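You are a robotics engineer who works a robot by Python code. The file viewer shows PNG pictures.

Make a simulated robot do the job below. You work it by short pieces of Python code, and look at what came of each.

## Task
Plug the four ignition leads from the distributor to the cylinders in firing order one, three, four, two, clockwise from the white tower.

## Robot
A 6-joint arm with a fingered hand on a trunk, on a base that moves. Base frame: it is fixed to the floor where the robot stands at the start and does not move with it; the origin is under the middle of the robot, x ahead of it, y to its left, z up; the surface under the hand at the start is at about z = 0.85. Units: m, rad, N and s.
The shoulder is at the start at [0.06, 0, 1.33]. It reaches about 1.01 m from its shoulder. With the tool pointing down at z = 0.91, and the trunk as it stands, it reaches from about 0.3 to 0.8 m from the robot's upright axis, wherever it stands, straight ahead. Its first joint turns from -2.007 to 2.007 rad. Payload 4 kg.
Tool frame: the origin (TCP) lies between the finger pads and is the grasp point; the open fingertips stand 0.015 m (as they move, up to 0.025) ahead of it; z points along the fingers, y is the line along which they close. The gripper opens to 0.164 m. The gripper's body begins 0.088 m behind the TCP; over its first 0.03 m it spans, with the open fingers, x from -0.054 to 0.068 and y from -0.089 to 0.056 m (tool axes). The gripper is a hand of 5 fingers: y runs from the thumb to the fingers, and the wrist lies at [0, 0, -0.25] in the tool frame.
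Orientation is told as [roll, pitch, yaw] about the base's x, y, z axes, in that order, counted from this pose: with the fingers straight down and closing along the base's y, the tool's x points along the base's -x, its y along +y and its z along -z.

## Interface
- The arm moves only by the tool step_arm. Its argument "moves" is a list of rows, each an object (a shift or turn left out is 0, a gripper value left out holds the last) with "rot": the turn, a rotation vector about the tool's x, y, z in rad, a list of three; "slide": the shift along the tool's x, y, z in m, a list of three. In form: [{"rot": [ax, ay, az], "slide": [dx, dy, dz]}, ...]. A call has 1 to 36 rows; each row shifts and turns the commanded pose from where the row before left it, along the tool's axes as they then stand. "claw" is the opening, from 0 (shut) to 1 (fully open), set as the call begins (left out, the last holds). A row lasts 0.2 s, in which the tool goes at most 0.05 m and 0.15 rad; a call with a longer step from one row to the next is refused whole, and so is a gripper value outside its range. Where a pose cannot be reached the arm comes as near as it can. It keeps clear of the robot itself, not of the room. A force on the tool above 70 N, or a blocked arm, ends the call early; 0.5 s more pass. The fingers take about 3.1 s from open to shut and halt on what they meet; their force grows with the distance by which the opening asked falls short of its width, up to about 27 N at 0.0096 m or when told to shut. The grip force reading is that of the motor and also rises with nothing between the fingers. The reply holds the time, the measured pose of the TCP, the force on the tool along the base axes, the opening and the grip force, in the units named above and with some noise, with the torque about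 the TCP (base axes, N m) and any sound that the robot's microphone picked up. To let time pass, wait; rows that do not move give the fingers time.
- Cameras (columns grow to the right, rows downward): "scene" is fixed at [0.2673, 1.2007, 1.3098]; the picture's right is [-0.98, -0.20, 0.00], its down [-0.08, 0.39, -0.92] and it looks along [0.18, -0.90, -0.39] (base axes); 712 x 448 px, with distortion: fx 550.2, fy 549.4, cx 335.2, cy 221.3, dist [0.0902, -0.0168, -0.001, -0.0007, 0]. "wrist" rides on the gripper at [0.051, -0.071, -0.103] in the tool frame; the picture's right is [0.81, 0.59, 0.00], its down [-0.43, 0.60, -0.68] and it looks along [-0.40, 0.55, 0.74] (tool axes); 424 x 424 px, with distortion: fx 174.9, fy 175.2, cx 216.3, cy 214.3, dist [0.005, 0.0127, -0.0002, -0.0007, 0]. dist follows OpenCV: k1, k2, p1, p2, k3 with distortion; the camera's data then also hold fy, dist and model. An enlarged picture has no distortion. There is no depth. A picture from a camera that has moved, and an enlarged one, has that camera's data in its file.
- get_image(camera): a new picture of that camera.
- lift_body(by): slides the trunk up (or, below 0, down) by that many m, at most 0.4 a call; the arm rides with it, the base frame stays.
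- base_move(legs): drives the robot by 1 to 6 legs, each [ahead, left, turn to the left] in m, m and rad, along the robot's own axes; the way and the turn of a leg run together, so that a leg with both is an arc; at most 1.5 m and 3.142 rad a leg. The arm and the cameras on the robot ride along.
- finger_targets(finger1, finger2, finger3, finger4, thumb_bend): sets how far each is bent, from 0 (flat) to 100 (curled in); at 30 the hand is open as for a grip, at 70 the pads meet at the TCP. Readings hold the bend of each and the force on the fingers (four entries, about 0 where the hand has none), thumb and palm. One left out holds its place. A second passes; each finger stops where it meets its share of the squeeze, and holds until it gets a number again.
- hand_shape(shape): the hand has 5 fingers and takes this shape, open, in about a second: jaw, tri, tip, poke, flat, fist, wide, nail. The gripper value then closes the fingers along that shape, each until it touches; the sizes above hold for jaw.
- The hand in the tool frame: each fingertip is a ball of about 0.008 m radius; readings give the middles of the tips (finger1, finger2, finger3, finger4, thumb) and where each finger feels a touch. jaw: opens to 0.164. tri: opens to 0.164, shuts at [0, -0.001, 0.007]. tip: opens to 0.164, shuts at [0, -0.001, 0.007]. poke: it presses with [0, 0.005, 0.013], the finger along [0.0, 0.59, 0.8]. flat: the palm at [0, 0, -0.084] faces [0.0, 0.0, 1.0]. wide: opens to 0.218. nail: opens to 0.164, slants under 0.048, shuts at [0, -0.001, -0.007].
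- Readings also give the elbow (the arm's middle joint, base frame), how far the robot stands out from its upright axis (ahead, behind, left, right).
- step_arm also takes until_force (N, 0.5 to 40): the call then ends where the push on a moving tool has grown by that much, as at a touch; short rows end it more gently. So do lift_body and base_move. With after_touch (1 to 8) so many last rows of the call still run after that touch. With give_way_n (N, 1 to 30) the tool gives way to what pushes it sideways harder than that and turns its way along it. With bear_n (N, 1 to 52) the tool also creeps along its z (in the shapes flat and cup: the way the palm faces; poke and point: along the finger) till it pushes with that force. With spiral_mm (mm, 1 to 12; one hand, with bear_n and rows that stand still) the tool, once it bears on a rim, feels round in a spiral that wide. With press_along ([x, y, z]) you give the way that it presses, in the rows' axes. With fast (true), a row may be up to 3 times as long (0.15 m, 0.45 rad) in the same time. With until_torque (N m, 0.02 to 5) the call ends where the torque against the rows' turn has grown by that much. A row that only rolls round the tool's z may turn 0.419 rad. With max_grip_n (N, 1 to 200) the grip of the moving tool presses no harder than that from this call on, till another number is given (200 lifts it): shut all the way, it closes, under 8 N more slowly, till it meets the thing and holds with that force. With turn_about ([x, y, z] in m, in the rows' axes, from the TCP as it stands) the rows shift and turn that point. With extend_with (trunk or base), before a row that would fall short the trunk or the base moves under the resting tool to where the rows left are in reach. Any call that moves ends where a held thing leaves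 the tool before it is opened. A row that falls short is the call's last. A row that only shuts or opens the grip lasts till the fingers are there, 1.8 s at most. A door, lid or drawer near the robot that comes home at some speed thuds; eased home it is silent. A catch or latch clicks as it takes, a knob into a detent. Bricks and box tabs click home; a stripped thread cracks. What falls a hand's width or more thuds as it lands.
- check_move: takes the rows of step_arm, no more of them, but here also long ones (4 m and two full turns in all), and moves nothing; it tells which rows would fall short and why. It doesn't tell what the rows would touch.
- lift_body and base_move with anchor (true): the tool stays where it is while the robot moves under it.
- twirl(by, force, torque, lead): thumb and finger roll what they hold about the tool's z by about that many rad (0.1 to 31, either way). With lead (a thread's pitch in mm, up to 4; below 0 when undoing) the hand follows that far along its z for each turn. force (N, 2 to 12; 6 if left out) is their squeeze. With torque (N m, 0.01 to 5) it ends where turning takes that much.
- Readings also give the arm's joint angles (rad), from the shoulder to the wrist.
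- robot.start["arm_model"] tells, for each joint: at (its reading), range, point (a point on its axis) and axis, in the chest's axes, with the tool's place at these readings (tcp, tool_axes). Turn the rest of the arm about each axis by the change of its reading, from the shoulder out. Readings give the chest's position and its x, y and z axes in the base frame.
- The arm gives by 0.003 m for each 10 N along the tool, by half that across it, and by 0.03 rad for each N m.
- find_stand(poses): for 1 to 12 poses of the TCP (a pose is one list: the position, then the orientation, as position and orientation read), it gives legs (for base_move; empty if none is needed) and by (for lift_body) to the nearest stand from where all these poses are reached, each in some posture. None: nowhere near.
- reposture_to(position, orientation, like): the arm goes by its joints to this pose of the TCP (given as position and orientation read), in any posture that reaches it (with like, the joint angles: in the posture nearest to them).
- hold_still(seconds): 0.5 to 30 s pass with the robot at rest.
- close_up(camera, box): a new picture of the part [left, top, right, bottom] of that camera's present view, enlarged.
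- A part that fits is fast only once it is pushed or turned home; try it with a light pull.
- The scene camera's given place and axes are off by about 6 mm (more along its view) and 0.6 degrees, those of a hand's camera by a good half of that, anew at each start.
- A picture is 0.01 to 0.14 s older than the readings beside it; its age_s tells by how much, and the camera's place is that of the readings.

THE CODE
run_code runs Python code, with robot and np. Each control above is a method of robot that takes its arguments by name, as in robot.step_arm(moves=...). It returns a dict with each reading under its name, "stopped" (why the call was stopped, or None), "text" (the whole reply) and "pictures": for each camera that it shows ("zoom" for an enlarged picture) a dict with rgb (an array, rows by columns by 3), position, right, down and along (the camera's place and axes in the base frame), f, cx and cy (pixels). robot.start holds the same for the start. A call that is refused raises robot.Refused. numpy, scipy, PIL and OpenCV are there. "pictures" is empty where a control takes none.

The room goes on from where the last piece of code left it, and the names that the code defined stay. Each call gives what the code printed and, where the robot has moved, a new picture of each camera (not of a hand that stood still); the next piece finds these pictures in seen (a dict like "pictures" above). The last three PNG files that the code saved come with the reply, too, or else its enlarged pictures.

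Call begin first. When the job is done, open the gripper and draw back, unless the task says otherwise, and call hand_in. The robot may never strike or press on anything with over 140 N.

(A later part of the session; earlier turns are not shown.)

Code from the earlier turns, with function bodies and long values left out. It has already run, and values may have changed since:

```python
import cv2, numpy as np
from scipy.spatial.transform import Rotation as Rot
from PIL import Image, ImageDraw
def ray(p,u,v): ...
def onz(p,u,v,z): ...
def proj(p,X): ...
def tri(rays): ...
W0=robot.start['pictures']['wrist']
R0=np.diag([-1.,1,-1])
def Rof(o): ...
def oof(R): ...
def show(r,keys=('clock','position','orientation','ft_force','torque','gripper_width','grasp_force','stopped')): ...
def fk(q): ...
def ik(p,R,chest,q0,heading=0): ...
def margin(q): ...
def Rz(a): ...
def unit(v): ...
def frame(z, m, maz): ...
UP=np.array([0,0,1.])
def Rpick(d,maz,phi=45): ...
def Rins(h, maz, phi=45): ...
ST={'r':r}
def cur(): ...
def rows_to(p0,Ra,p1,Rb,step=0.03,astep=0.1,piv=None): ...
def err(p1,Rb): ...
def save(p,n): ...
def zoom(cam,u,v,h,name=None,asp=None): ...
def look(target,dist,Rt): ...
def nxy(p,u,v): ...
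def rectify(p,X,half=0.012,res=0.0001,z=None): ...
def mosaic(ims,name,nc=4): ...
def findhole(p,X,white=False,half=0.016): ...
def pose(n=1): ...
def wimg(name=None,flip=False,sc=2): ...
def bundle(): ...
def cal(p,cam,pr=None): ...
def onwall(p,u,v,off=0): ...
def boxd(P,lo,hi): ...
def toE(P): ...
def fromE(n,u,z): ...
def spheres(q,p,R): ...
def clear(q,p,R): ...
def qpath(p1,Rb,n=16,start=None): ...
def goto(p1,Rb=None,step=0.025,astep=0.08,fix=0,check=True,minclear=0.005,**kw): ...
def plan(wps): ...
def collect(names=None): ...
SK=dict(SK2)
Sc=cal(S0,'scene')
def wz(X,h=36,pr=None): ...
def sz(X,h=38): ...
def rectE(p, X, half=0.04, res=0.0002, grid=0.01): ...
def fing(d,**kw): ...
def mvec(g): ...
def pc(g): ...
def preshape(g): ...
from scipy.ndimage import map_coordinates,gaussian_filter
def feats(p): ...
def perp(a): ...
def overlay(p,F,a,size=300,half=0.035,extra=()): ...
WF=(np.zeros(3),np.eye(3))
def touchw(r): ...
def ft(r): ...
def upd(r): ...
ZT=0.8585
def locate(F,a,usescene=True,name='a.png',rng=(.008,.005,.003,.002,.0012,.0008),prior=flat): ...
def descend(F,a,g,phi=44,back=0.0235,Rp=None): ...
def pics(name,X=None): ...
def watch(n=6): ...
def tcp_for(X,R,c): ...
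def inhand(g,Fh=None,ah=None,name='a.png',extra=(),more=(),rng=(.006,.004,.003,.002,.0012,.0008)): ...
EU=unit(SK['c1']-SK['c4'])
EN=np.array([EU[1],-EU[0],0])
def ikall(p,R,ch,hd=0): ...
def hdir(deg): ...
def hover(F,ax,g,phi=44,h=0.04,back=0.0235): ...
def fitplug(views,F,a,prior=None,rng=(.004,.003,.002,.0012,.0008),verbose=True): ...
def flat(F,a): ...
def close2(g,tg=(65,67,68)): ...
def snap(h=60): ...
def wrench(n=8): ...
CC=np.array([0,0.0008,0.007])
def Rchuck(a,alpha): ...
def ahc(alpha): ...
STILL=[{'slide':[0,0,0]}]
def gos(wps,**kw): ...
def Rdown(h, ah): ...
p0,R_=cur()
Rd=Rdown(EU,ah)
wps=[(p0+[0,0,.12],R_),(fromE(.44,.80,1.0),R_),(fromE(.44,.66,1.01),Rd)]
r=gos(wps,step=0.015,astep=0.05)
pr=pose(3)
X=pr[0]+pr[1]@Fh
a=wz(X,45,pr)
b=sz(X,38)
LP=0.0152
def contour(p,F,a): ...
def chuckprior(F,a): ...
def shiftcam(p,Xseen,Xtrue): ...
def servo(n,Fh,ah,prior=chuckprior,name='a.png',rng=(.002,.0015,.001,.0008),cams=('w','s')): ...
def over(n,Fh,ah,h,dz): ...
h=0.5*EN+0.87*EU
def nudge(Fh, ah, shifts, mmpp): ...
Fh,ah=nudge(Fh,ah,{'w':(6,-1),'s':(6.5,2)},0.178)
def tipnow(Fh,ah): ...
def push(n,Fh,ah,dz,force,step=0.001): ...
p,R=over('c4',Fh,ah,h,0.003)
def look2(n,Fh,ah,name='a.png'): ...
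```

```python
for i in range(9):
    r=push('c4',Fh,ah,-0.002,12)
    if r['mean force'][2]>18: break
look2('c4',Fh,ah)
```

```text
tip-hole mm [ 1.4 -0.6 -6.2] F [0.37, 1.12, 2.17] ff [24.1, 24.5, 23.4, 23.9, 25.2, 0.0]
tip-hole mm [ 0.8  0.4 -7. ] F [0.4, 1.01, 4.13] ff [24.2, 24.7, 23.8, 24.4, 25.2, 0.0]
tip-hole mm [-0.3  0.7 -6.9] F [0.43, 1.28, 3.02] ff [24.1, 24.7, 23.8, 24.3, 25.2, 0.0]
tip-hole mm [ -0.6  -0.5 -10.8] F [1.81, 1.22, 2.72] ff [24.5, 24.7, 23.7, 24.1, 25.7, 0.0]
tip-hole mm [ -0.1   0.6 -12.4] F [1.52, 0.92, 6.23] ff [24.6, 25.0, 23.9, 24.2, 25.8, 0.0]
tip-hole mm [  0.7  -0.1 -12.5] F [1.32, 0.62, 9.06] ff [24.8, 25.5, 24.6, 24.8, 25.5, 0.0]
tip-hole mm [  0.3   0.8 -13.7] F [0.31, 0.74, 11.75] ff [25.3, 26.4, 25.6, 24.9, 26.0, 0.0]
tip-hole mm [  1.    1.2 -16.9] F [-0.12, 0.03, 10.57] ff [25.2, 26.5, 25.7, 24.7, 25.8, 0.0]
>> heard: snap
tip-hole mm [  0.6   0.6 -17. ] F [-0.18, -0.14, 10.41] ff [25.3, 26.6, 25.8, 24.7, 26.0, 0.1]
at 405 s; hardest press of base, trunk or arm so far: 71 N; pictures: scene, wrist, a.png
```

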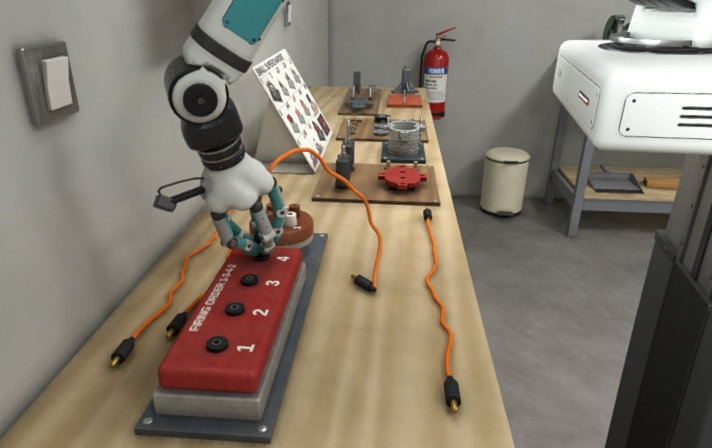

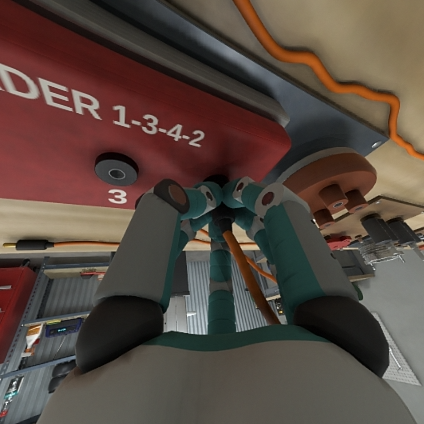

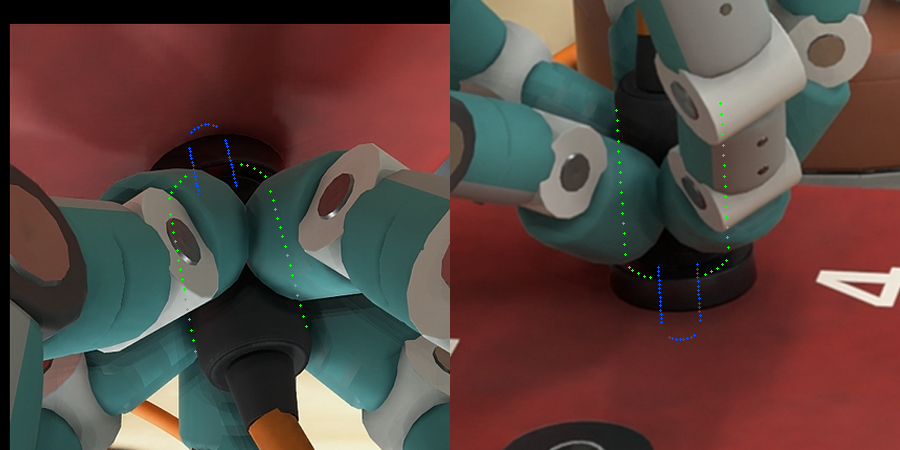

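```python
for i in range(4):
    r=push('c4',Fh,ah,-0.001,12)
    if r['mean force'][2]>17: break
def pulltest(n,Fh,ah,F_=3.0):
    for i in range(16):
        r=push(n,Fh,ah,0.0012 if ST['r']['mean force'][2]>4 else 0.0006,30)
        if r['mean force'][2]<-F_: break
    return r
r=pulltest('c4',Fh,ah)
```

```text
tip-hole mm [  0.7   0.6 -17.1] F [-0.88, -0.22, 12.64] ff [25.3, 26.8, 26.0, 24.8, 26.0, 0.0]
tip-hole mm [  0.7   0.6 -17.3] F [-1.59, -0.29, 15.17] ff [25.4, 27.1, 26.6, 25.2, 26.2, 0.0]
tip-hole mm [  0.6   0.7 -17.5] F [-0.13, -0.35, 17.22] ff [26.1, 27.7, 27.1, 25.9, 26.7, 0.1]
tip-hole mm [  0.5   0.7 -17.5] F [-1.25, -0.15, 15.37] ff [26.0, 27.6, 27.3, 25.9, 26.3, 0.0]
tip-hole mm [  0.5   0.6 -17.3] F [-1.51, 1.42, 10.95] ff [25.5, 26.6, 26.5, 26.2, 27.4, 0.1]
tip-hole mm [  0.5   0.6 -17.2] F [0.06, 1.34, 8.03] ff [26.4, 26.5, 26.3, 25.9, 27.4, 0.0]
tip-hole mm [  0.4   0.5 -17.1] F [0.45, 2.61, 5.35] ff [26.3, 25.7, 25.7, 26.0, 28.4, 0.0]
tip-hole mm [  0.2   0.4 -16.9] F [3.44, 1.83, 2.17] ff [27.0, 25.7, 25.1, 25.0, 28.7, 0.0]
tip-hole mm [  0.1   0.4 -16.9] F [2.46, 1.16, -0.23] ff [26.9, 25.6, 25.0, 24.8, 28.5, 0.0]
tip-hole mm [  0.1   0.4 -16.9] F [2.77, 1.6, -0.26] ff [27.1, 25.8, 25.2, 24.7, 28.6, 0.0]
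tip-hole mm [  0.1   0.4 -16.8] F [2.78, 1.88, -2.45] ff [27.1, 25.5, 24.8, 24.5, 28.7, 0.0]
tip-hole mm [  0.1   0.4 -16.8] F [3.0, 1.72, -2.45] ff [27.1, 25.5, 24.8, 24.4, 28.8, 0.0]
tip-hole mm [ -0.5   0.2 -17.3] F [3.87, 1.89, -5.07] ff [27.2, 25.2, 24.5, 24.3, 28.9, 0.1]
at 417 s; hardest press of base, trunk or arm so far: 71 N; pictures: scene, wrist
```

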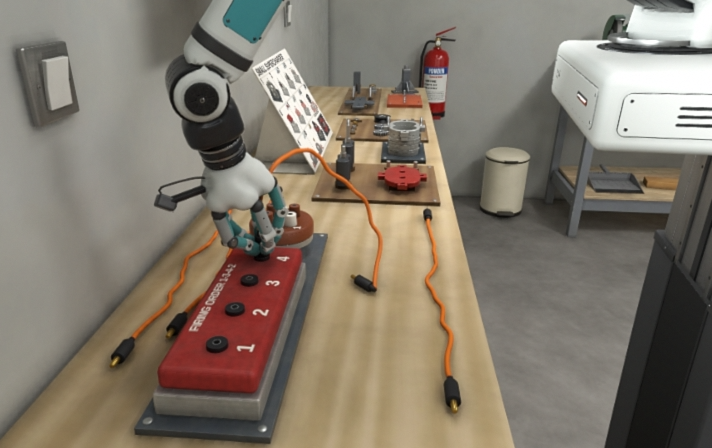

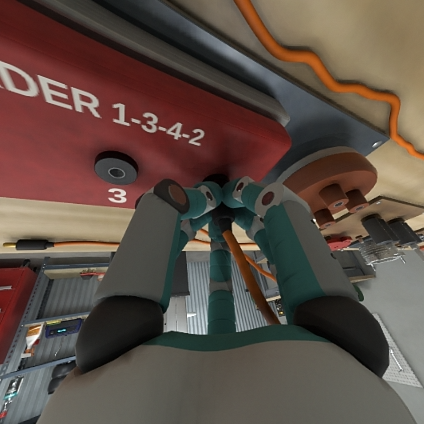

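```python
def release(n,Fh,ah,h):
    for i in range(6):
        r=push(n,Fh,ah,-0.0012,30)
        if r['mean force'][2]>2: break
    r=upd(robot.step_arm(moves=STILL*8,claw=0.2));print(r['finger forces'])
    p,R=cur();goto(p-R[:,2]*0.012,R,step=0.004)
    r=upd(robot.step_arm(moves=STILL*5,claw=0.36))
    p,R=cur();r=goto(p+[0,0,.035]+unit(h)*0.02,R,step=0.008,until_force=5);print(r['ft_force'],r['finger forces'])
release('c4',Fh,ah,h)
p,R=cur();gos([(p+[0,0,.03]+EU*0.08,R)],step=0.012)
Rv=Rz(np.radians(-60))@R0
plan([(fromE(.50,.62,1.10),Rdown(-EN*0.5+EU,ahc(0))),(fromE(.42,.60,1.10),Rdown(-EN+0.2*EU,ahc(0)))])
save(sz(SK['c4']+[0,0,.02],38),'a.png')
```

```text
tip-hole mm [ -0.4   0.2 -17.5] F [3.23, 1.79, -0.67] ff [27.0, 25.5, 25.3, 24.4, 28.6, 0.1]
tip-hole mm [ -0.4   0.2 -17.6] F [2.32, 1.57, 1.88] ff [27.0, 25.8, 25.8, 24.6, 28.4, 0.1]
tip-hole mm [ -0.3   0.3 -17.7] F [1.94, 1.56, 4.89] ff [26.9, 26.0, 26.1, 24.8, 28.2, 0.1]
[0.0, 0.0, 0.1, 0.1, 0.0, 0.1]
[1.0, 0.1, 0.5] [0.0, 0.0, 0.0, 0.0, 0.0, 0.0]
[0.5445 0.5779 1.0243] [-0.4604  0.9244  0.      1.4084 -0.2154  1.1009  2.5762] {'margin': 0.31, 'err': 0.0, 'jump': 0.01, 'wmin': 1.0, 'clear': (0.049, 'cam-switch')}
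[0.4384 0.665  1.1   ] [-0.6123  0.4962  0.      1.9017  0.0003  0.7449  1.6135] {'margin': 0.34, 'err': 0.0, 'jump': 0.07, 'wmin': 0.74, 'clear': (0.056, 'cam-switch')}
[0.3607 0.6374 1.1   ] [-0.6625  0.3322  0.      2.1662  0.0004  0.6443  0.7539] {'margin': 0.4, 'err': 0.0, 'jump': 0.05, 'wmin': 0.64, 'clear': (0.218, 'palm-switch')}
at 431 s; hardest press of base, trunk or arm so far: 71 N; pictures: scene, wrist, a.png
```

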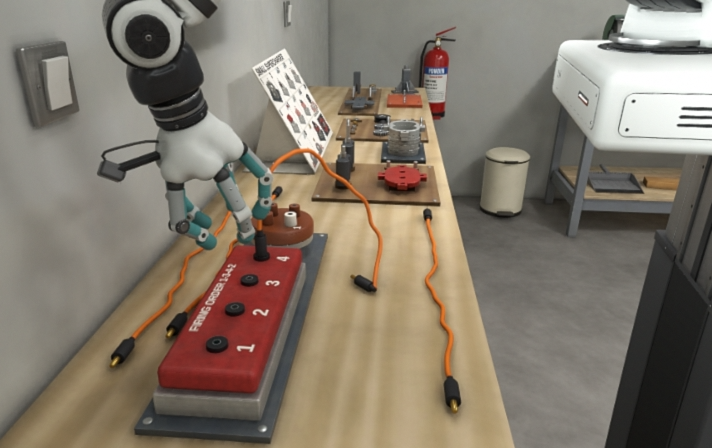

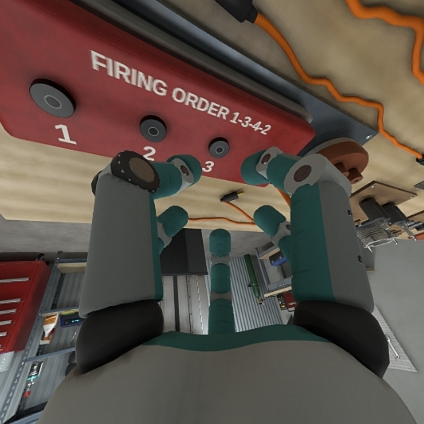

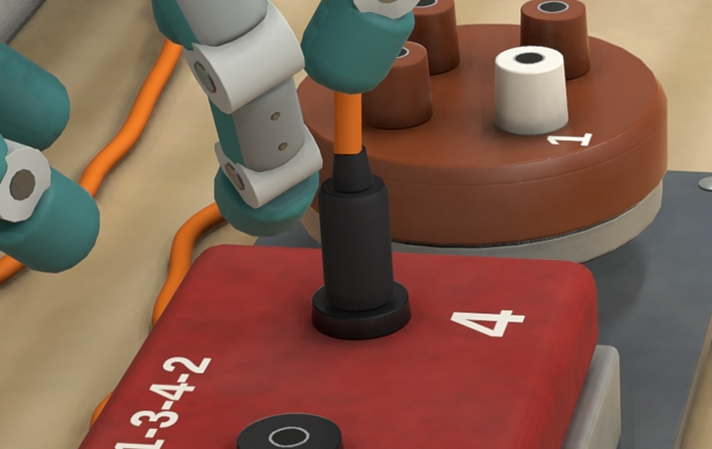

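```python
Rw=Rdown(EU*0.85-EN*0.5,ahc(0))
gos([(fromE(.48,.60,1.06),Rw),(fromE(.40,.50,0.99),Rw)],step=0.02)
pr=pose(3);Wa=cal(wimg('a.png'),'wrist',pr)
Xg=onz(Sc,372,286,0.86);print(toE(Xg))
za=wz(Xg+[0,0,.02],55,pr);zs_=sz(Xg+[0,0,.02],45);save(za,'b.png');save(zs_,'c.png')
```

```text
[0.4204 0.6432 1.06  ] [-0.596   0.5228  0.      1.9959  0.0003  0.624   1.5292] {'margin': 0.35, 'err': 0.0, 'jump': 0.08, 'wmin': 0.62, 'clear': (0.058, 'cam-switch')}
[0.3503 0.536  0.99  ] [-0.4564  0.5209  0.      2.3284 -0.0001  0.2935  1.3899] {'margin': 0.24, 'err': 0.0, 'jump': 0.02, 'wmin': 0.29, 'clear': (0.165, 'palm-engine')}
[[0.4128 0.3874 0.86  ]]
at 437 s; hardest press of base, trunk or arm so far: 71 N; pictures: scene, wrist, a.png, b.png, c.png
```

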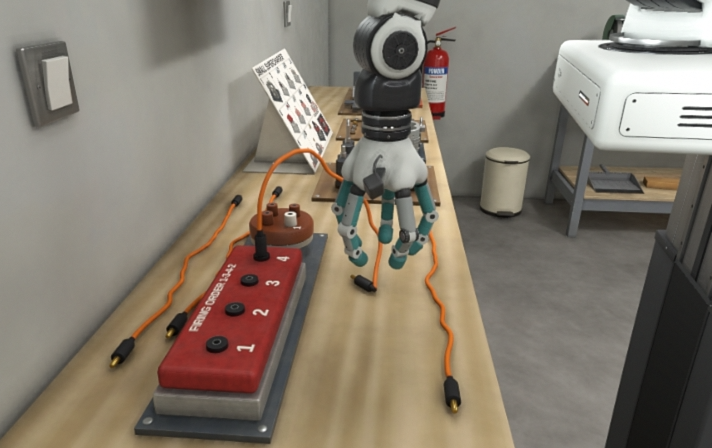

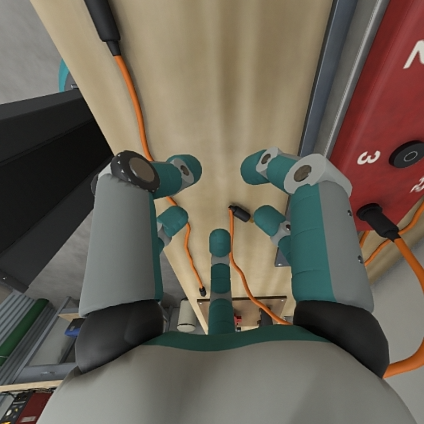

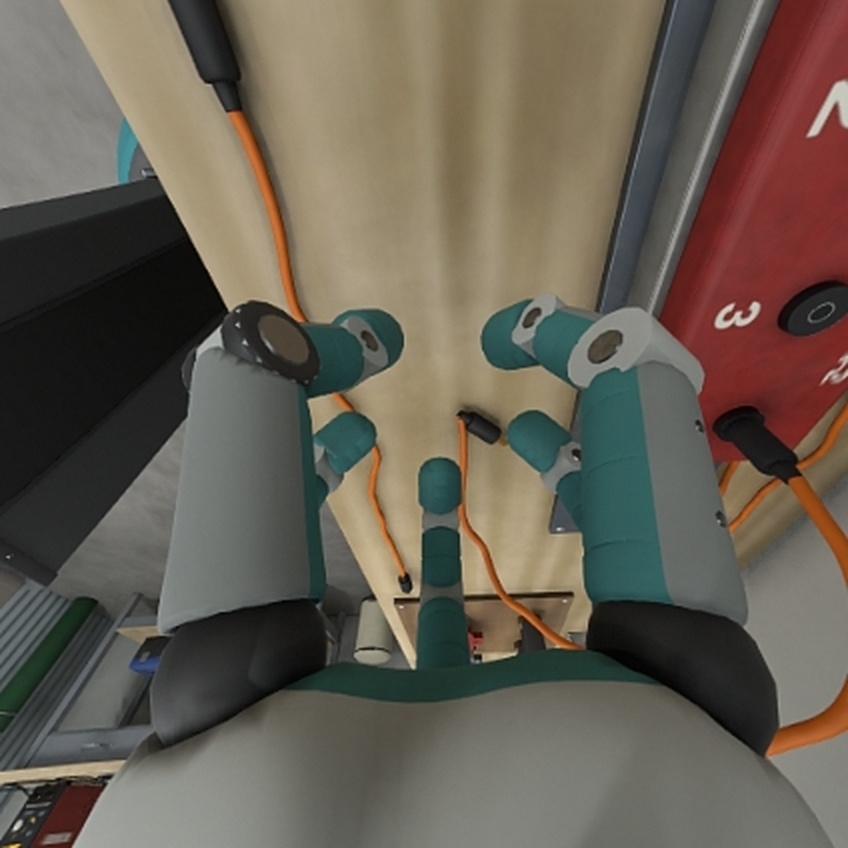

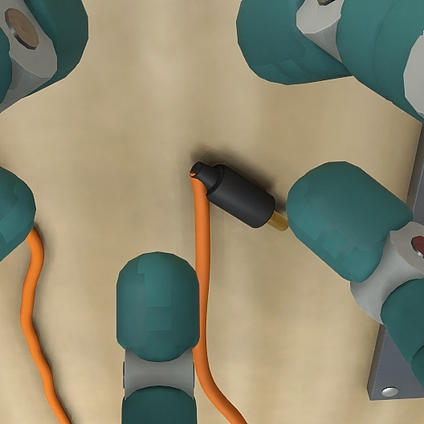

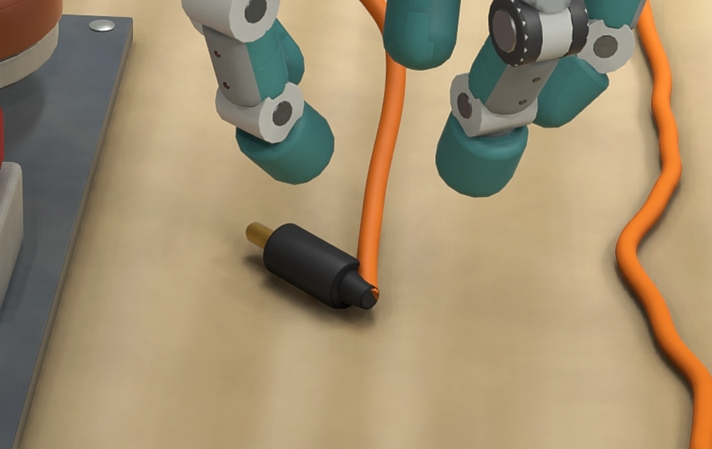

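```python
from scipy.ndimage import distance_transform_edt
def omask(p):
    I=p['rgb'].astype(float);R,G,B=I[...,0],I[...,1],I[...,2]
    return (R>95)&(G/R.clip(1)>0.3)&(G/R.clip(1)<0.62)&(B/R.clip(1)<0.27)
def ofield(p):
    if 'of' not in p:
        m=omask(p);p['of']=gaussian_filter(distance_transform_edt(~m)-distance_transform_edt(m),0.7)
    return p['of']
def ocost(views,X):
    X=np.atleast_2d(X);c=np.zeros(len(X))
    for p in views:
        uv=proj(p,X);dist=(X-p['position'])@p['along'];H,W=p['rgb'].shape[:2]
        v=map_coordinates(ofield(p),[uv[:,1],uv[:,0]],order=1,mode='nearest')*dist/p['f']+0.0035
        ins=(uv[:,0]>0)&(uv[:,0]<W-1)&(uv[:,1]>0)&(uv[:,1]<H-1)&(dist>0.03)
        c+=np.where(ins,np.minimum(np.maximum(v,0),0.008)**2,0.005**2)
    return c
def trace(views,X0,d0=None,n=12,ds=0.01):
    g=np.arange(600)+.5;z=1-2*g/600;ph=g*2.399963;D=np.stack([np.sqrt(1-z*z)*np.cos(ph),np.sqrt(1-z*z)*np.sin(ph),z],1)
    beams=[(0,[np.array(X0)],d0)]
    for i in range(n):
        new=[]
        for c,P,d in beams:
            DD=D if d is None else D[D@d>0.8];Xn=P[-1]+ds*DD
            cc=ocost(views,Xn)+(0 if d is None else (1-DD@d)*4e-5)+(Xn[:,2]<0.851)*1e-4
            for k in np.argsort(cc)[:8]: new.append((c+cc[k],P+[Xn[k]],DD[k]))
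        new.sort(key=lambda t:t[0]);beams=new[:25]
    return np.array(beams[0][1])
def drawtr(p,P,sc=1):
    im=cv2.resize(p['rgb'],None,fx=sc,fy=sc,interpolation=cv2.INTER_CUBIC)
    for u,v in proj(p,P): cv2.circle(im,(int(round((u+.5)*sc)),int(round((v+.5)*sc))),2,(0,0,255),-1)
    return im
Rw=Rdown(-EN*0.99+EU*0.05,ahc(0))
gos([(fromE(.345,.43,0.99),Rw)],step=0.02)
pr=pose(3);Wb=cal(wimg(),'wrist',pr);zb=wz(Xg+[0,0,.035],60,pr);zs2=sz(Xg+[0,0,.04],60)
Hg,e=tri([ray(za,194,173),ray(zs_,374,294)]);print(toE(Hg),e)
P=trace([za,zb,zs2,Wa,Wb],Hg,None,12);print(toE(P))
Image.fromarray(np.hstack([drawtr(za,P),drawtr(zb,P),drawtr(zs2,P)[:424,140:-140]])).save('a.png')
```

```text
[0.3023 0.461  0.99  ] [-0.2973  0.4453  0.      2.5296 -0.0015  0.1679  0.2436] {'margin': 0.04, 'err': 0.0, 'jump': 0.07, 'wmin': 0.17, 'clear': (0.166, 'palm-engine')}
[[0.4066 0.3923 0.8579]] [0.0005614103801499815, 0.000561410380149862]
[[0.4066 0.3923 0.8579]
 [0.4078 0.3828 0.8609]
 [0.4103 0.3734 0.8631]
 [0.4103 0.3641 0.8668]
 [0.4108 0.3542 0.8686]
 [0.4095 0.3453 0.8729]
 [0.4087 0.3357 0.8754]
 [0.4072 0.328  0.8816]
 [0.4058 0.3222 0.8896]
 [0.4043 0.3163 0.8977]
 [0.4046 0.3089 0.9043]
 [0.4074 0.3017 0.9106]
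 [0.4127 0.2957 0.9167]]
at 442 s; hardest press of base, trunk or arm so far: 71 N; pictures: scene, wrist, a.png
```

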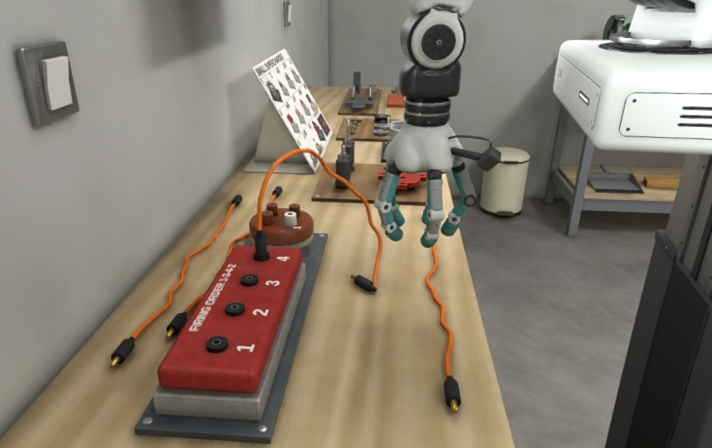

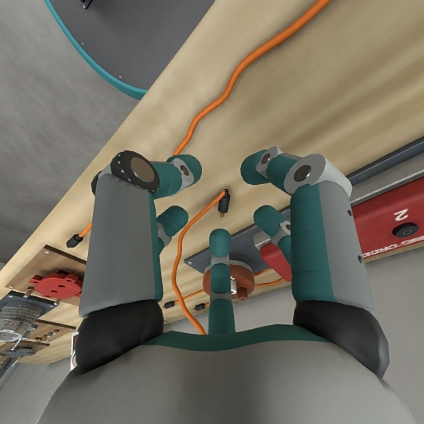

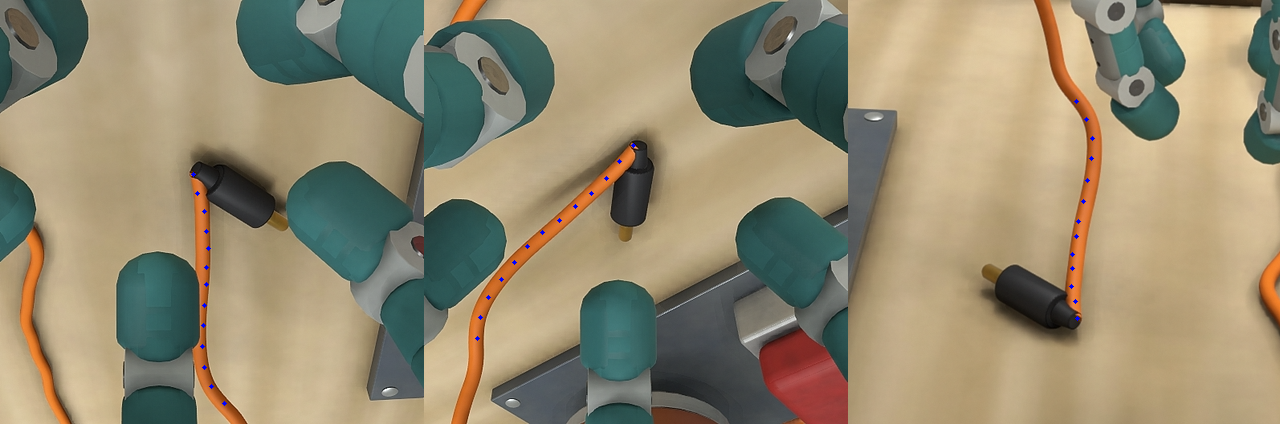

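```python
CT=np.array([0,-0.0012,0.007])
def Rcab(d,tilt=0):
    # tool x toward the hinge (horizontal d), leaning toward the hinge side by tilt
    return Rpick(d,0,-tilt)
def along(P,s):
    L=np.r_[0,np.cumsum(np.linalg.norm(np.diff(P,axis=0),axis=1))];return np.array([np.interp(s,L,P[:,k]) for k in range(3)])
Gc=along(P,0.042);dd=along(P,0.022)-along(P,0.062);print(toE(Gc),unit(dd))
r=upd(robot.hand_shape(shape='tip'));r=upd(robot.step_arm(moves=STILL*8,claw=0.17));ft(r)
Rg=Rcab(dd,2);pg=Gc-Rg@CT
gos([(pg+EU*0.05-EN*0.02+[0,0,.08],Rg),(pg+[0,0,.035],Rg)],step=0.015);goto(pg+[0,0,.03],Rg,fix=1)
pr=pose(3);zb=wz(Gc,55,pr);zs2=sz(Gc+[0,0,.02],50)
Image.fromarray(np.hstack([drawtr(zb,P),drawtr(zs2,P)[:424,100:-100]])).save('a.png')
```

```text
[[0.4105 0.3525 0.8694]] [-0.0411  0.945  -0.3245]
tip F 0.1 bend [0.0, 63.0, 63.0, 0.0, 64.0] ff [0.0, 0.0, 0.0, 0.0, 0.1, 0.1] tips [[112.9, -35.8, -11.0], [12.9, 17.6, 6.6], [-13.0, 18.1, 6.6], [-112.2, -35.9, -10.7], [-0.1, -22.6, 7.5]]
[0.3514 0.4383 0.9564] [-0.2173  0.6043  0.      2.3738 -0.2025  0.1739  0.3636] {'margin': 0.06, 'err': 0.0, 'jump': 0.02, 'wmin': 0.17, 'clear': (0.143, 'palm-engine')}
[0.3761 0.3904 0.9114] [-0.0704  0.7624  0.      2.2695 -0.3089  0.1169  0.324 ] {'margin': 0.2, 'err': 0.0, 'jump': 0.01, 'wmin': 0.12, 'clear': (0.096, 'palm-engine')}
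at 454 s; hardest press of base, trunk or arm so far: 71 N; pictures: scene, wrist, a.png
```

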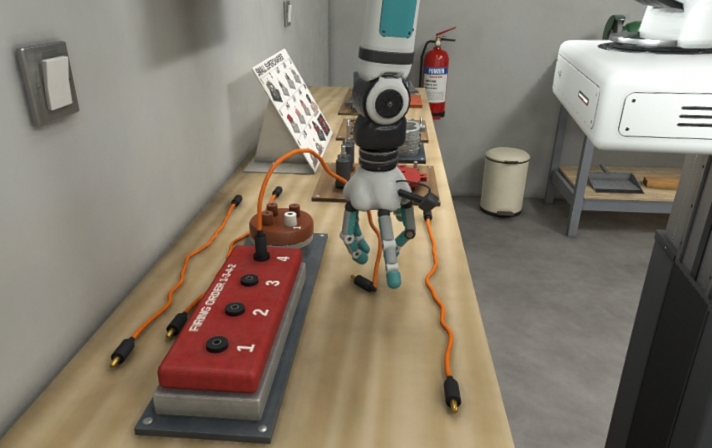

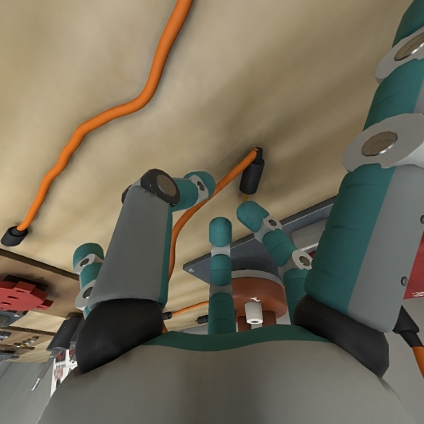

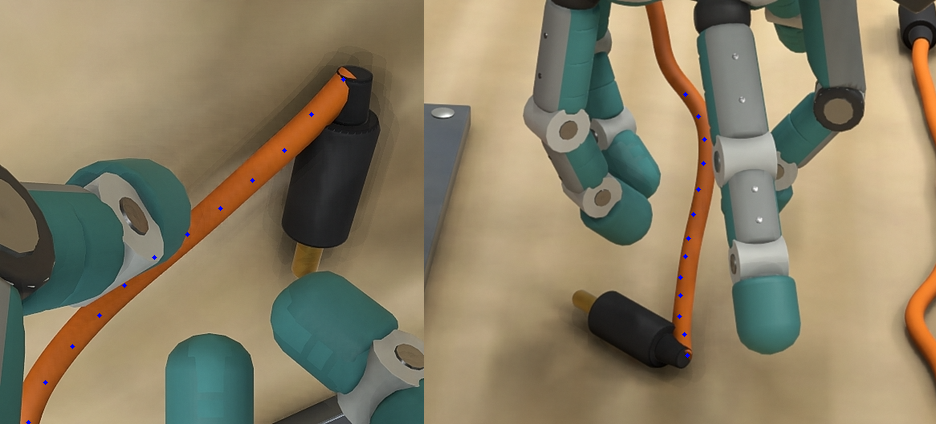

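```python
r=goto(pg+[0,0,-.0005],Rg,step=0.004,until_force=3);print(err(pg,Rg),r['finger forces'])
r=upd(robot.step_arm(moves=STILL*10,claw=0.0,max_grip_n=15));r=upd(robot.hold_still(seconds=1));ft(r);print(r.get('touch'),r['gripper_width'])
p0,R_=cur();r=goto(p0+[0,0,.075],R_,step=0.008);r=upd(robot.hold_still(seconds=2));ft(r);print(r.get('touch'))
pr=pose(2);Xh=pr[0]+pr[1]@[0.04,0,0.04];za=wz(Xh,65,pr);zs2=sz(Xh,55)
Image.fromarray(np.hstack([za['rgb'],zs2['rgb'][:424,100:-100]])).save('a.png')
```

```text
STOPPED: stopped in row 8: the force on the tool changed by as much as was asked; the commanded pos
(array([0.0001, 0.0014, 0.0052]), array([-0.0001,  0.001 , -0.0027])) [0.0, 0.1, 0.0, 0.1, 0.0, 0.0]
tip F 14.4 bend [27.0, 70.0, 68.0, 28.0, 70.0] ff [0.1, 0.0, 0.1, 0.0, 0.0, 0.0] tips [[89.0, -28.8, 5.0], [4.3, 1.7, 7.6], [-4.3, 4.1, 9.6], [-88.2, -29.1, 5.1], [-0.3, -4.8, 6.3]]
None 0.0
tip F 14.7 bend [27.0, 70.0, 68.0, 28.0, 70.0] ff [0.0, 0.1, 0.0, 0.0, 0.0, 0.0] tips [[89.0, -28.8, 5.0], [4.3, 1.7, 7.6], [-4.3, 4.1, 9.6], [-88.2, -29.1, 5.1], [-0.3, -4.8, 6.3]]
None
at 466 s; hardest press of base, trunk or arm so far: 71 N; pictures: scene, wrist, a.png
```

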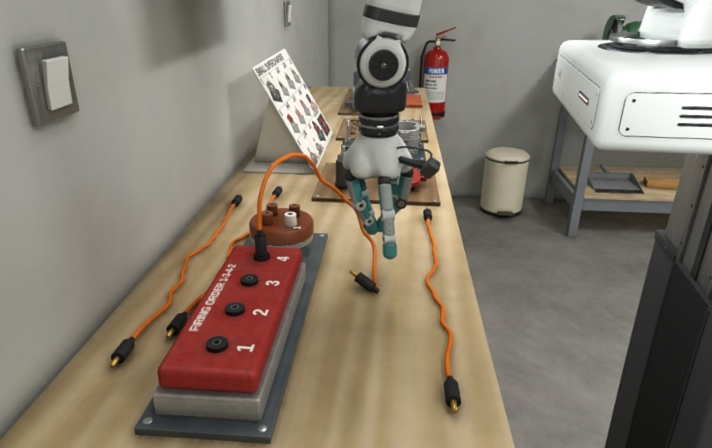

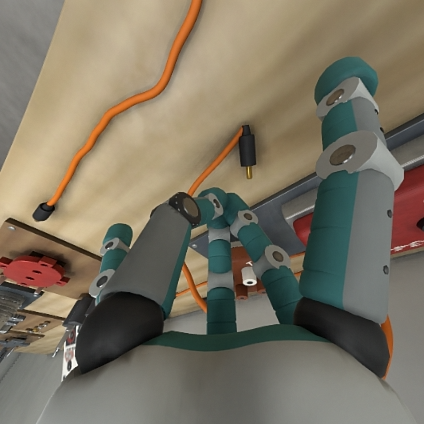

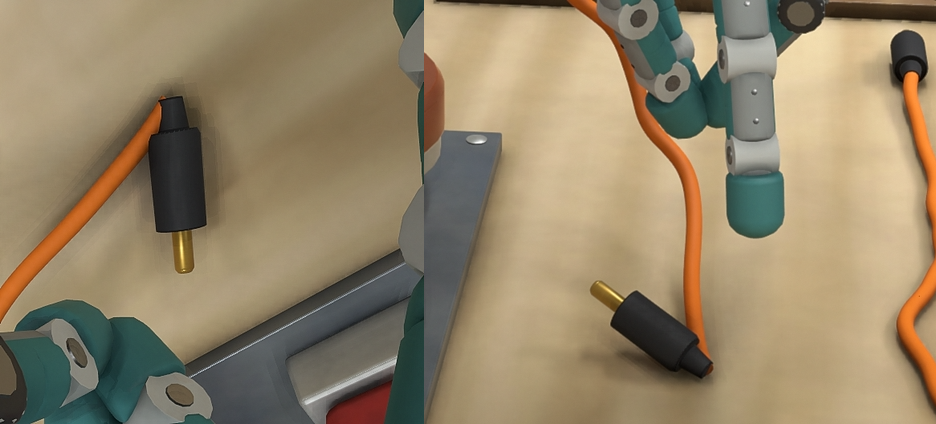

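```python
r=upd(robot.step_arm(moves=STILL*8,claw=0.3))
pr=pose(3);Xh=Hg+[0,-.03,.01];za=wz(Xh,65,pr);zs2=sz(Xh,55)
def findH(views,X0,rad=0.02):
    pass
Image.fromarray(np.hstack([za['rgb'],zs2['rgb'][:424]])).save('a.png')
```

```text
at 470 s; hardest press of base, trunk or arm so far: 71 N; pictures: scene, wrist, a.png
```

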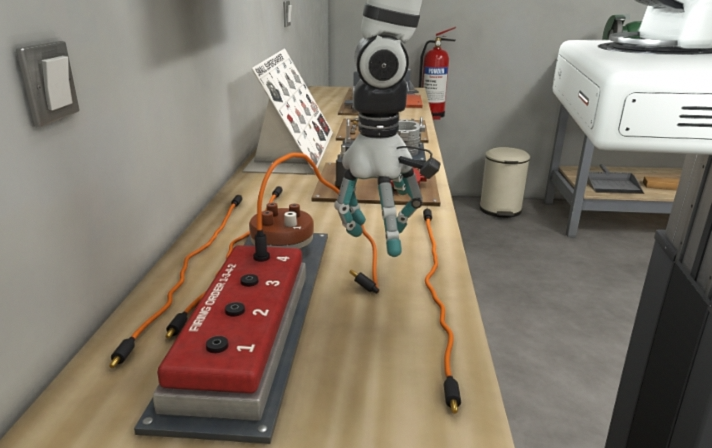

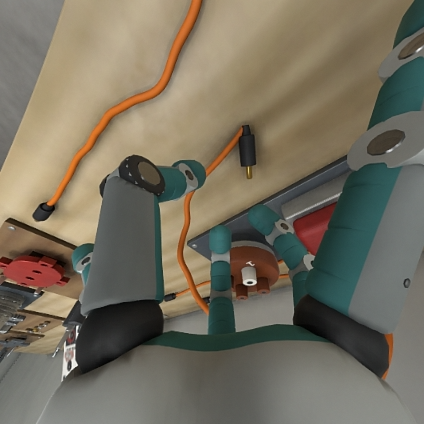

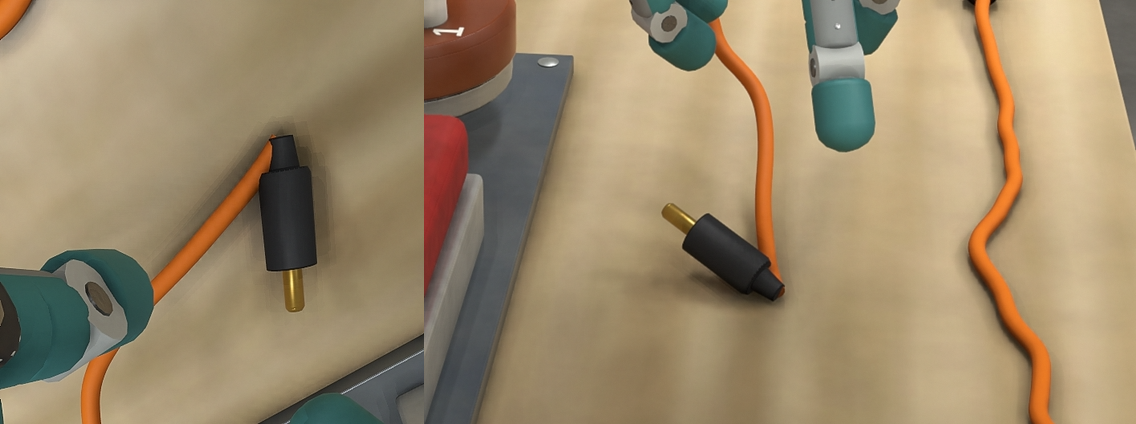

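```python
Wb=cal(wimg(),'wrist',pr)
Hg,e=tri([ray(za,281,136),ray(zs2,779-424,293)]);print(toE(Hg),e)
Tp,e=tri([ray(za,294,309),ray(zs2,667-424,209)]);print(toE(Tp),e,np.linalg.norm(Tp-Hg))
P=trace([za,zs2,Wb],Hg,None,10);print(toE(P))
Image.fromarray(np.hstack([drawtr(za,P),drawtr(zs2,P)[:424,100:-100]])).save('a.png')
```

```text
[[0.403  0.3923 0.8532]] [0.00040487643153698505, 0.00040487643153709813]
[[0.4497 0.3654 0.8737]] [0.000388201709113135, 0.00038820170911318903] 0.05767883050364131
[[0.403  0.3923 0.8532]
 [0.4049 0.3834 0.8573]
 [0.4068 0.3745 0.8613]
 [0.4094 0.3651 0.8636]
 [0.4106 0.3556 0.8665]
 [0.411  0.3458 0.8684]
 [0.412  0.3358 0.8683]
 [0.4141 0.3278 0.8628]
 [0.4167 0.3237 0.8541]
 [0.4214 0.3215 0.8455]
 [0.426  0.3194 0.8369]]
at 470 s; hardest press of base, trunk or arm so far: 71 N; pictures: a.png
```

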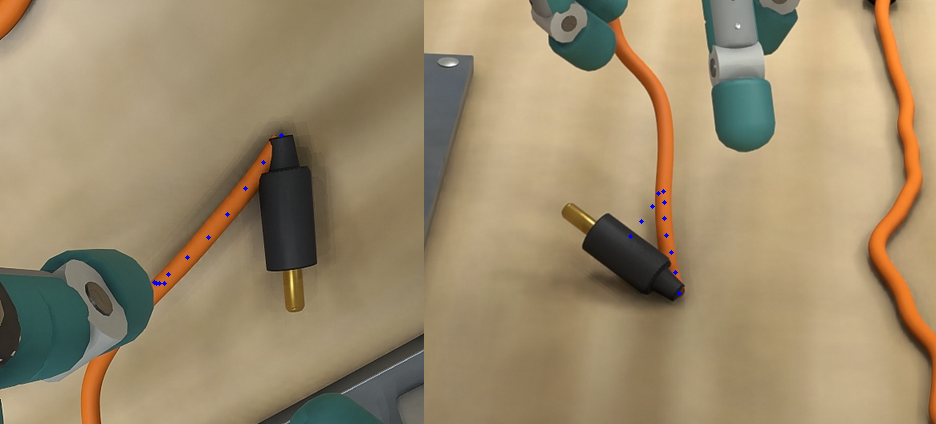

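```python
Gc=along(P,0.048);dd=along(P,0.028)-along(P,0.058);Rg=Rcab(dd,0);pg=Gc-Rg@CT
r=upd(robot.step_arm(moves=STILL*6,claw=0.15))
goto(pg+[0,0,.025],Rg,fix=1)
r=goto(pg+[0,0,-.002],Rg,step=0.003,until_force=6);r=upd(robot.hold_still(seconds=0.5));print(err(pg,Rg),r['finger forces'],r['mean force'])
pr=cur();za=wz(Gc,55,pr);zs2=sz(Gc,38)
Image.fromarray(np.hstack([za['rgb'],zs2['rgb'][:424,100:-100]])).save('a.png')
```

```text
(array([-0.0008,  0.0009, -0.0019]), array([-0.0004, -0.0031,  0.0003])) [0.0, 0.0, 0.0, 0.0, 0.0, 0.0] [-0.3, -0.04, 0.12]
at 478 s; hardest press of base, trunk or arm so far: 71 N; pictures: scene, wrist, a.png
```

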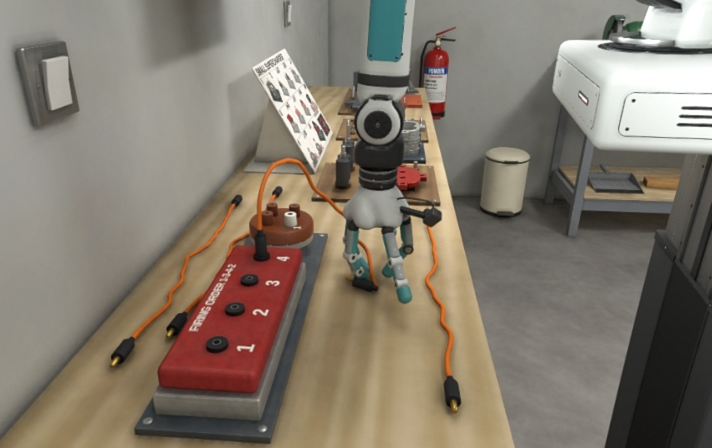

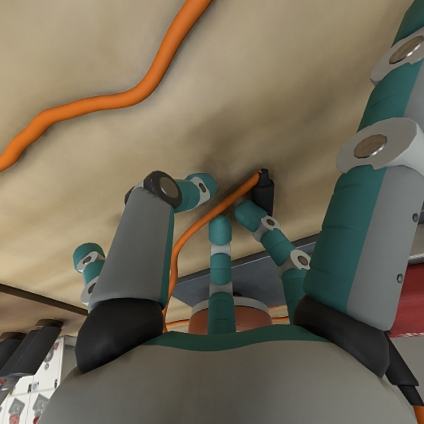

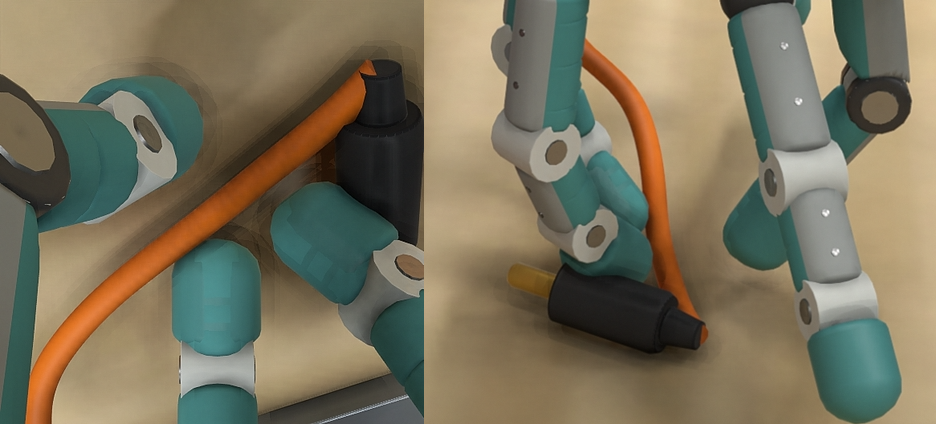

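```python
r=upd(robot.step_arm(moves=STILL*10,claw=0.0,max_grip_n=15));r=upd(robot.hold_still(seconds=1));ft(r);print(r.get('touch'),r['gripper_width'])
if max(r['finger forces'])>2:
    p0,R_=cur();r=goto(p0+[0,0,.08],R_,step=0.008);r=upd(robot.hold_still(seconds=2));ft(r);print(r.get('touch'))
pr=pose(2);Xh=pr[0]+pr[1]@[0.04,0,0.03];za=wz(Xh,65,pr);zs2=sz(Xh,55)
Image.fromarray(np.hstack([za['rgb'],zs2['rgb'][:424,100:-100]])).save('a.png')
```

```text
tip F 15.3 bend [27.0, 66.0, 68.0, 18.0, 70.0] ff [0.1, 0.0, 0.0, 0.0, 0.1, 0.0] tips [[88.7, -29.2, 4.4], [5.9, 5.0, 9.5], [-5.5, 1.9, 9.8], [-98.0, -31.2, 0.7], [-0.1, -3.7, 7.5]]
None 0.0002
at 483 s; hardest press of base, trunk or arm so far: 71 N; pictures: scene, wrist, a.png
```

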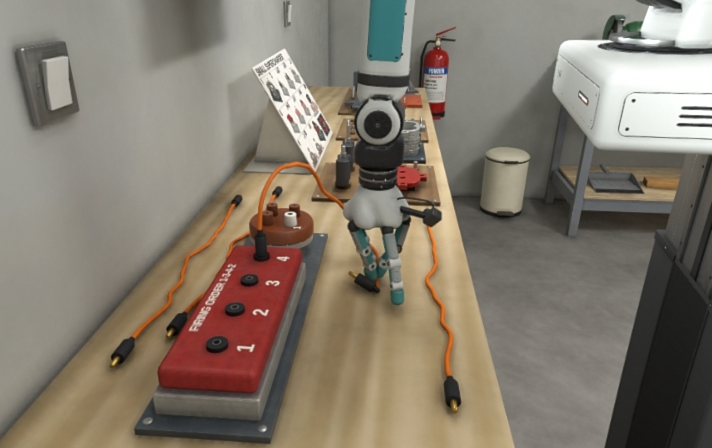

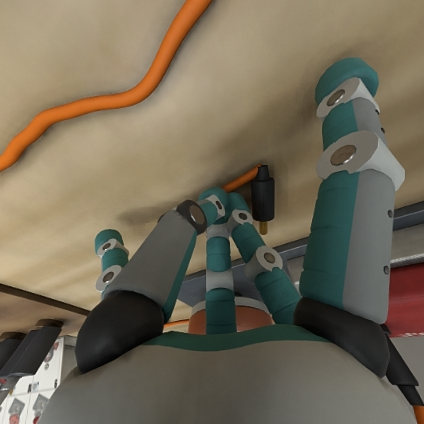

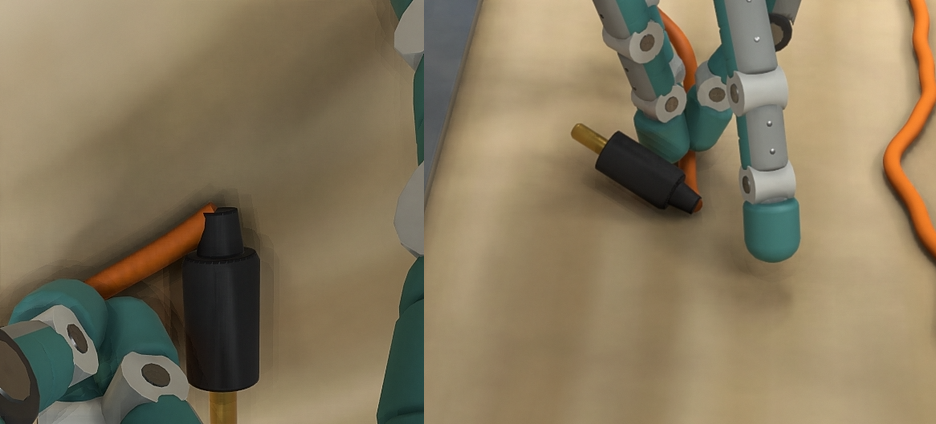

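```python
p0,R_=cur();goto(p0+[0,0,.003],R_,step=0.003)
He=toE(Hg)[0];zz=cur()[0][2]
rows=[];pp=cur()[0]
for ang in np.radians(np.arange(-72,-9,7)):
    X=fromE(He[0]+0.042*np.cos(ang),He[1]+0.042*np.sin(ang),zz);rows.append({'slide':(R_.T@(X-pp)).tolist()});pp=X
r=upd(robot.step_arm(moves=rows,until_force=6))
p0,R_=cur();goto(p0-EU*0.008,R_,step=0.004);goto(p0-EU*0.008+[0,0,.07],R_,step=0.012)
pr=pose(2);Xh=Hg+EN*0.02;za=wz(Xh,60,pr);zs2=sz(Xh,45)
Image.fromarray(np.hstack([za['rgb'],zs2['rgb'][:424]])).save('a.png')
```

```text
at 493 s; hardest press of base, trunk or arm so far: 71 N; pictures: scene, wrist, a.png
```

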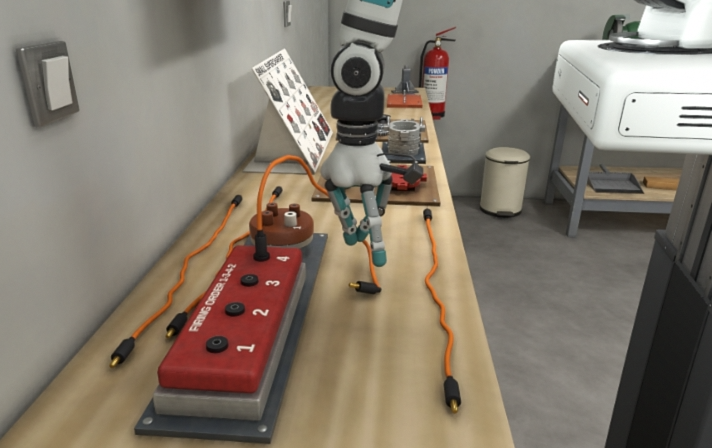

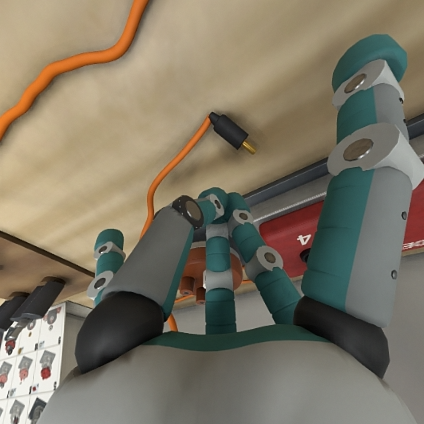

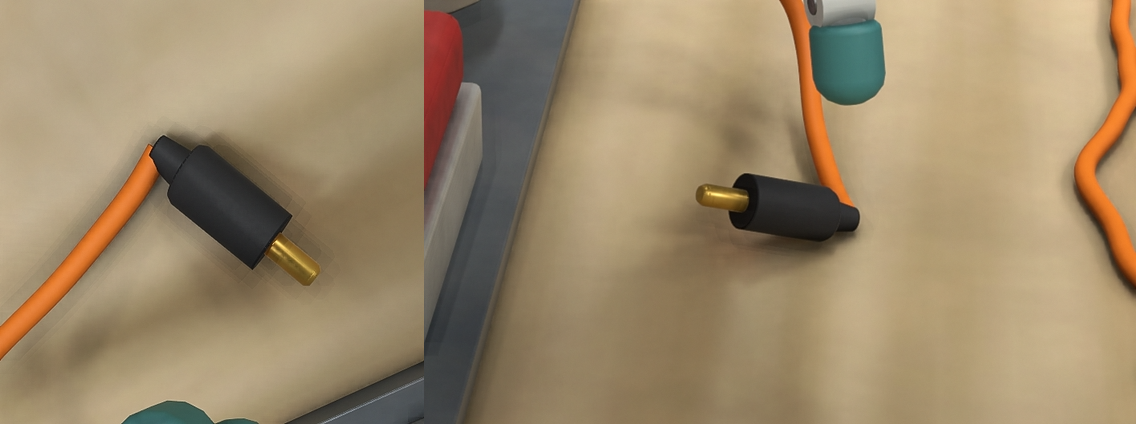

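```python
Hg,e=tri([ray(za,158,143),ray(zs2,857-424,218)]);Tp,e2=tri([ray(za,313,279),ray(zs2,699-424,194)]);print(toE(Hg),toE(Tp),e,e2,np.linalg.norm(Tp-Hg))
ax=unit(Tp-Hg);F,ax=fitplug([(za,WF),(zs2,WF)],Tp-LP*ax,ax,rng=(.002,.0015,.001));print(toE(F),toE(ax))
def flatten(F,a):
    d=unit([a[0],a[1],0]);up=unit(UP-a*a[2]);E=F-0.031*a-0.009*up;X=E+0.031*d;X[2]=ZT;return X,d
Ff,d=flatten(F,ax);print(toE(Ff))
def chest():
    r=ST['r'];return np.array(r['chest position']),np.arctan2(r['chest axes'][0][1],r['chest axes'][0][0])
def fkw(q):
    ch,hd=chest();p,R,_=fk(q);return Rz(hd)@p+ch,Rz(hd)@R
def sols(p,R):
    ch,hd=chest();return ikall(np.array(p),R,ch,hd)
def jplan(q1,q0=None,n=16):
    q0=np.array(ST['r']['joint angles']) if q0 is None else q0;cl=(9,'');T=[]
    for t in np.linspace(0,1,n+1):
        q=q0+(q1-q0)*t;p,R=fkw(q);cl=min(cl,clear(q,p,R));T.append(toE(p)[0])
    T=np.array(T);print('jplan',q1,'margin',round(margin(q1),2),cl,'tcp lo',T.min(0),'hi',T.max(0));return cl[0]>0.005 and margin(q1)>0.01
def jrows(q1,dq=0.09,q0=None):
    q0=np.array(ST['r']['joint angles']) if q0 is None else q0
    n=max(1,int(np.ceil(np.abs(q1-q0).max()/dq)))
    while True:
        rows=[];pp,RR=fkw(q0)
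        for t in np.linspace(0,1,n+1)[1:]:
            p,R=fkw(q0+(q1-q0)*t);rows.append({'rot':Rot.from_matrix(RR.T@R).as_rotvec().tolist(),'slide':(RR.T@(p-pp)).tolist()});pp,RR=p,R
        if max(np.linalg.norm(r['rot']) for r in rows)<=min(0.14,1.3*dq) and max(np.linalg.norm(r['slide']) for r in rows)<=0.022: return rows
        n+=2
def jgo(q1,dq=0.09,**kw):
    if not jplan(q1): raise RuntimeError('jplan bad')
    rows=jrows(q1,dq)
    for i in range(0,len(rows),36):
        t=robot.check_move(moves=rows[i:i+36])['text']
        if not t.startswith('every row'): raise RuntimeError(t)
        r=upd(robot.step_arm(moves=rows[i:i+36],**kw))
        if r['stopped']: raise RuntimeError('stopped')
    print('q err',np.array(r['joint angles'])-q1);return r
g='sym';p,Rp=hover(Ff,d,g,h=0.05)
print(ST['r']['joint angles'],sols(p,Rp))
for hd_ in(-45,-20,0,20):
    R=Rins(hdir(hd_),-54,44);print(hd_,sols(SK['T4']+[0,0,.04],R))
```

```text
[[0.3988 0.388  0.8547]] [[0.4481 0.4107 0.8737]] [0.0005294092038936545, 0.0005294092038935793] [9.256296186037169e-05, 9.256296186033023e-05] 0.05747795425684004
fit [(58, 10), (57, 12)] med 0.109 mm
[[0.4348 0.4044 0.8683]] [[0.8288 0.4265 0.3622]]
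[[0.4396 0.4068 0.8585]]
[-0.098, 0.672, 0.0, 2.231, -0.003, 0.234, -0.105] [array([ 0.17  ,  0.9833,  0.    ,  2.5075,  2.5619,  1.0436, -0.902 ]), array([ 0.17  ,  0.9833,  0.    ,  2.5075, -0.5797, -1.0436,  2.2396])]
-45 [array([0.4421, 0.9181, 0.    , 1.8424, 1.426 , 0.7834, 3.0516]), array([ 0.4421,  0.9181,  0.    ,  1.8424, -1.7156, -0.7834, -0.09  ])]
-20 [array([0.3607, 0.8407, 0.    , 2.0632, 2.113 , 0.6567, 2.7976]), array([ 0.3607,  0.8407,  0.    ,  2.0632, -1.0286, -0.6567, -0.344 ])]
0 [array([0.231 , 0.8109, 0.    , 2.1647, 2.7374, 0.6468, 2.603 ]), array([ 0.231 ,  0.8109,  0.    ,  2.1647, -0.4042, -0.6468, -0.5386])]
20 [array([ 0.0691,  0.8071,  0.    ,  2.1793, -2.933 ,  0.6496,  2.4675]), array([ 0.0691,  0.8071,  0.    ,  2.1793,  0.2086, -0.6496, -0.6741])]
at 493 s; hardest press of base, trunk or arm so far: 71 N; pictures: none, as the robot has not moved
```

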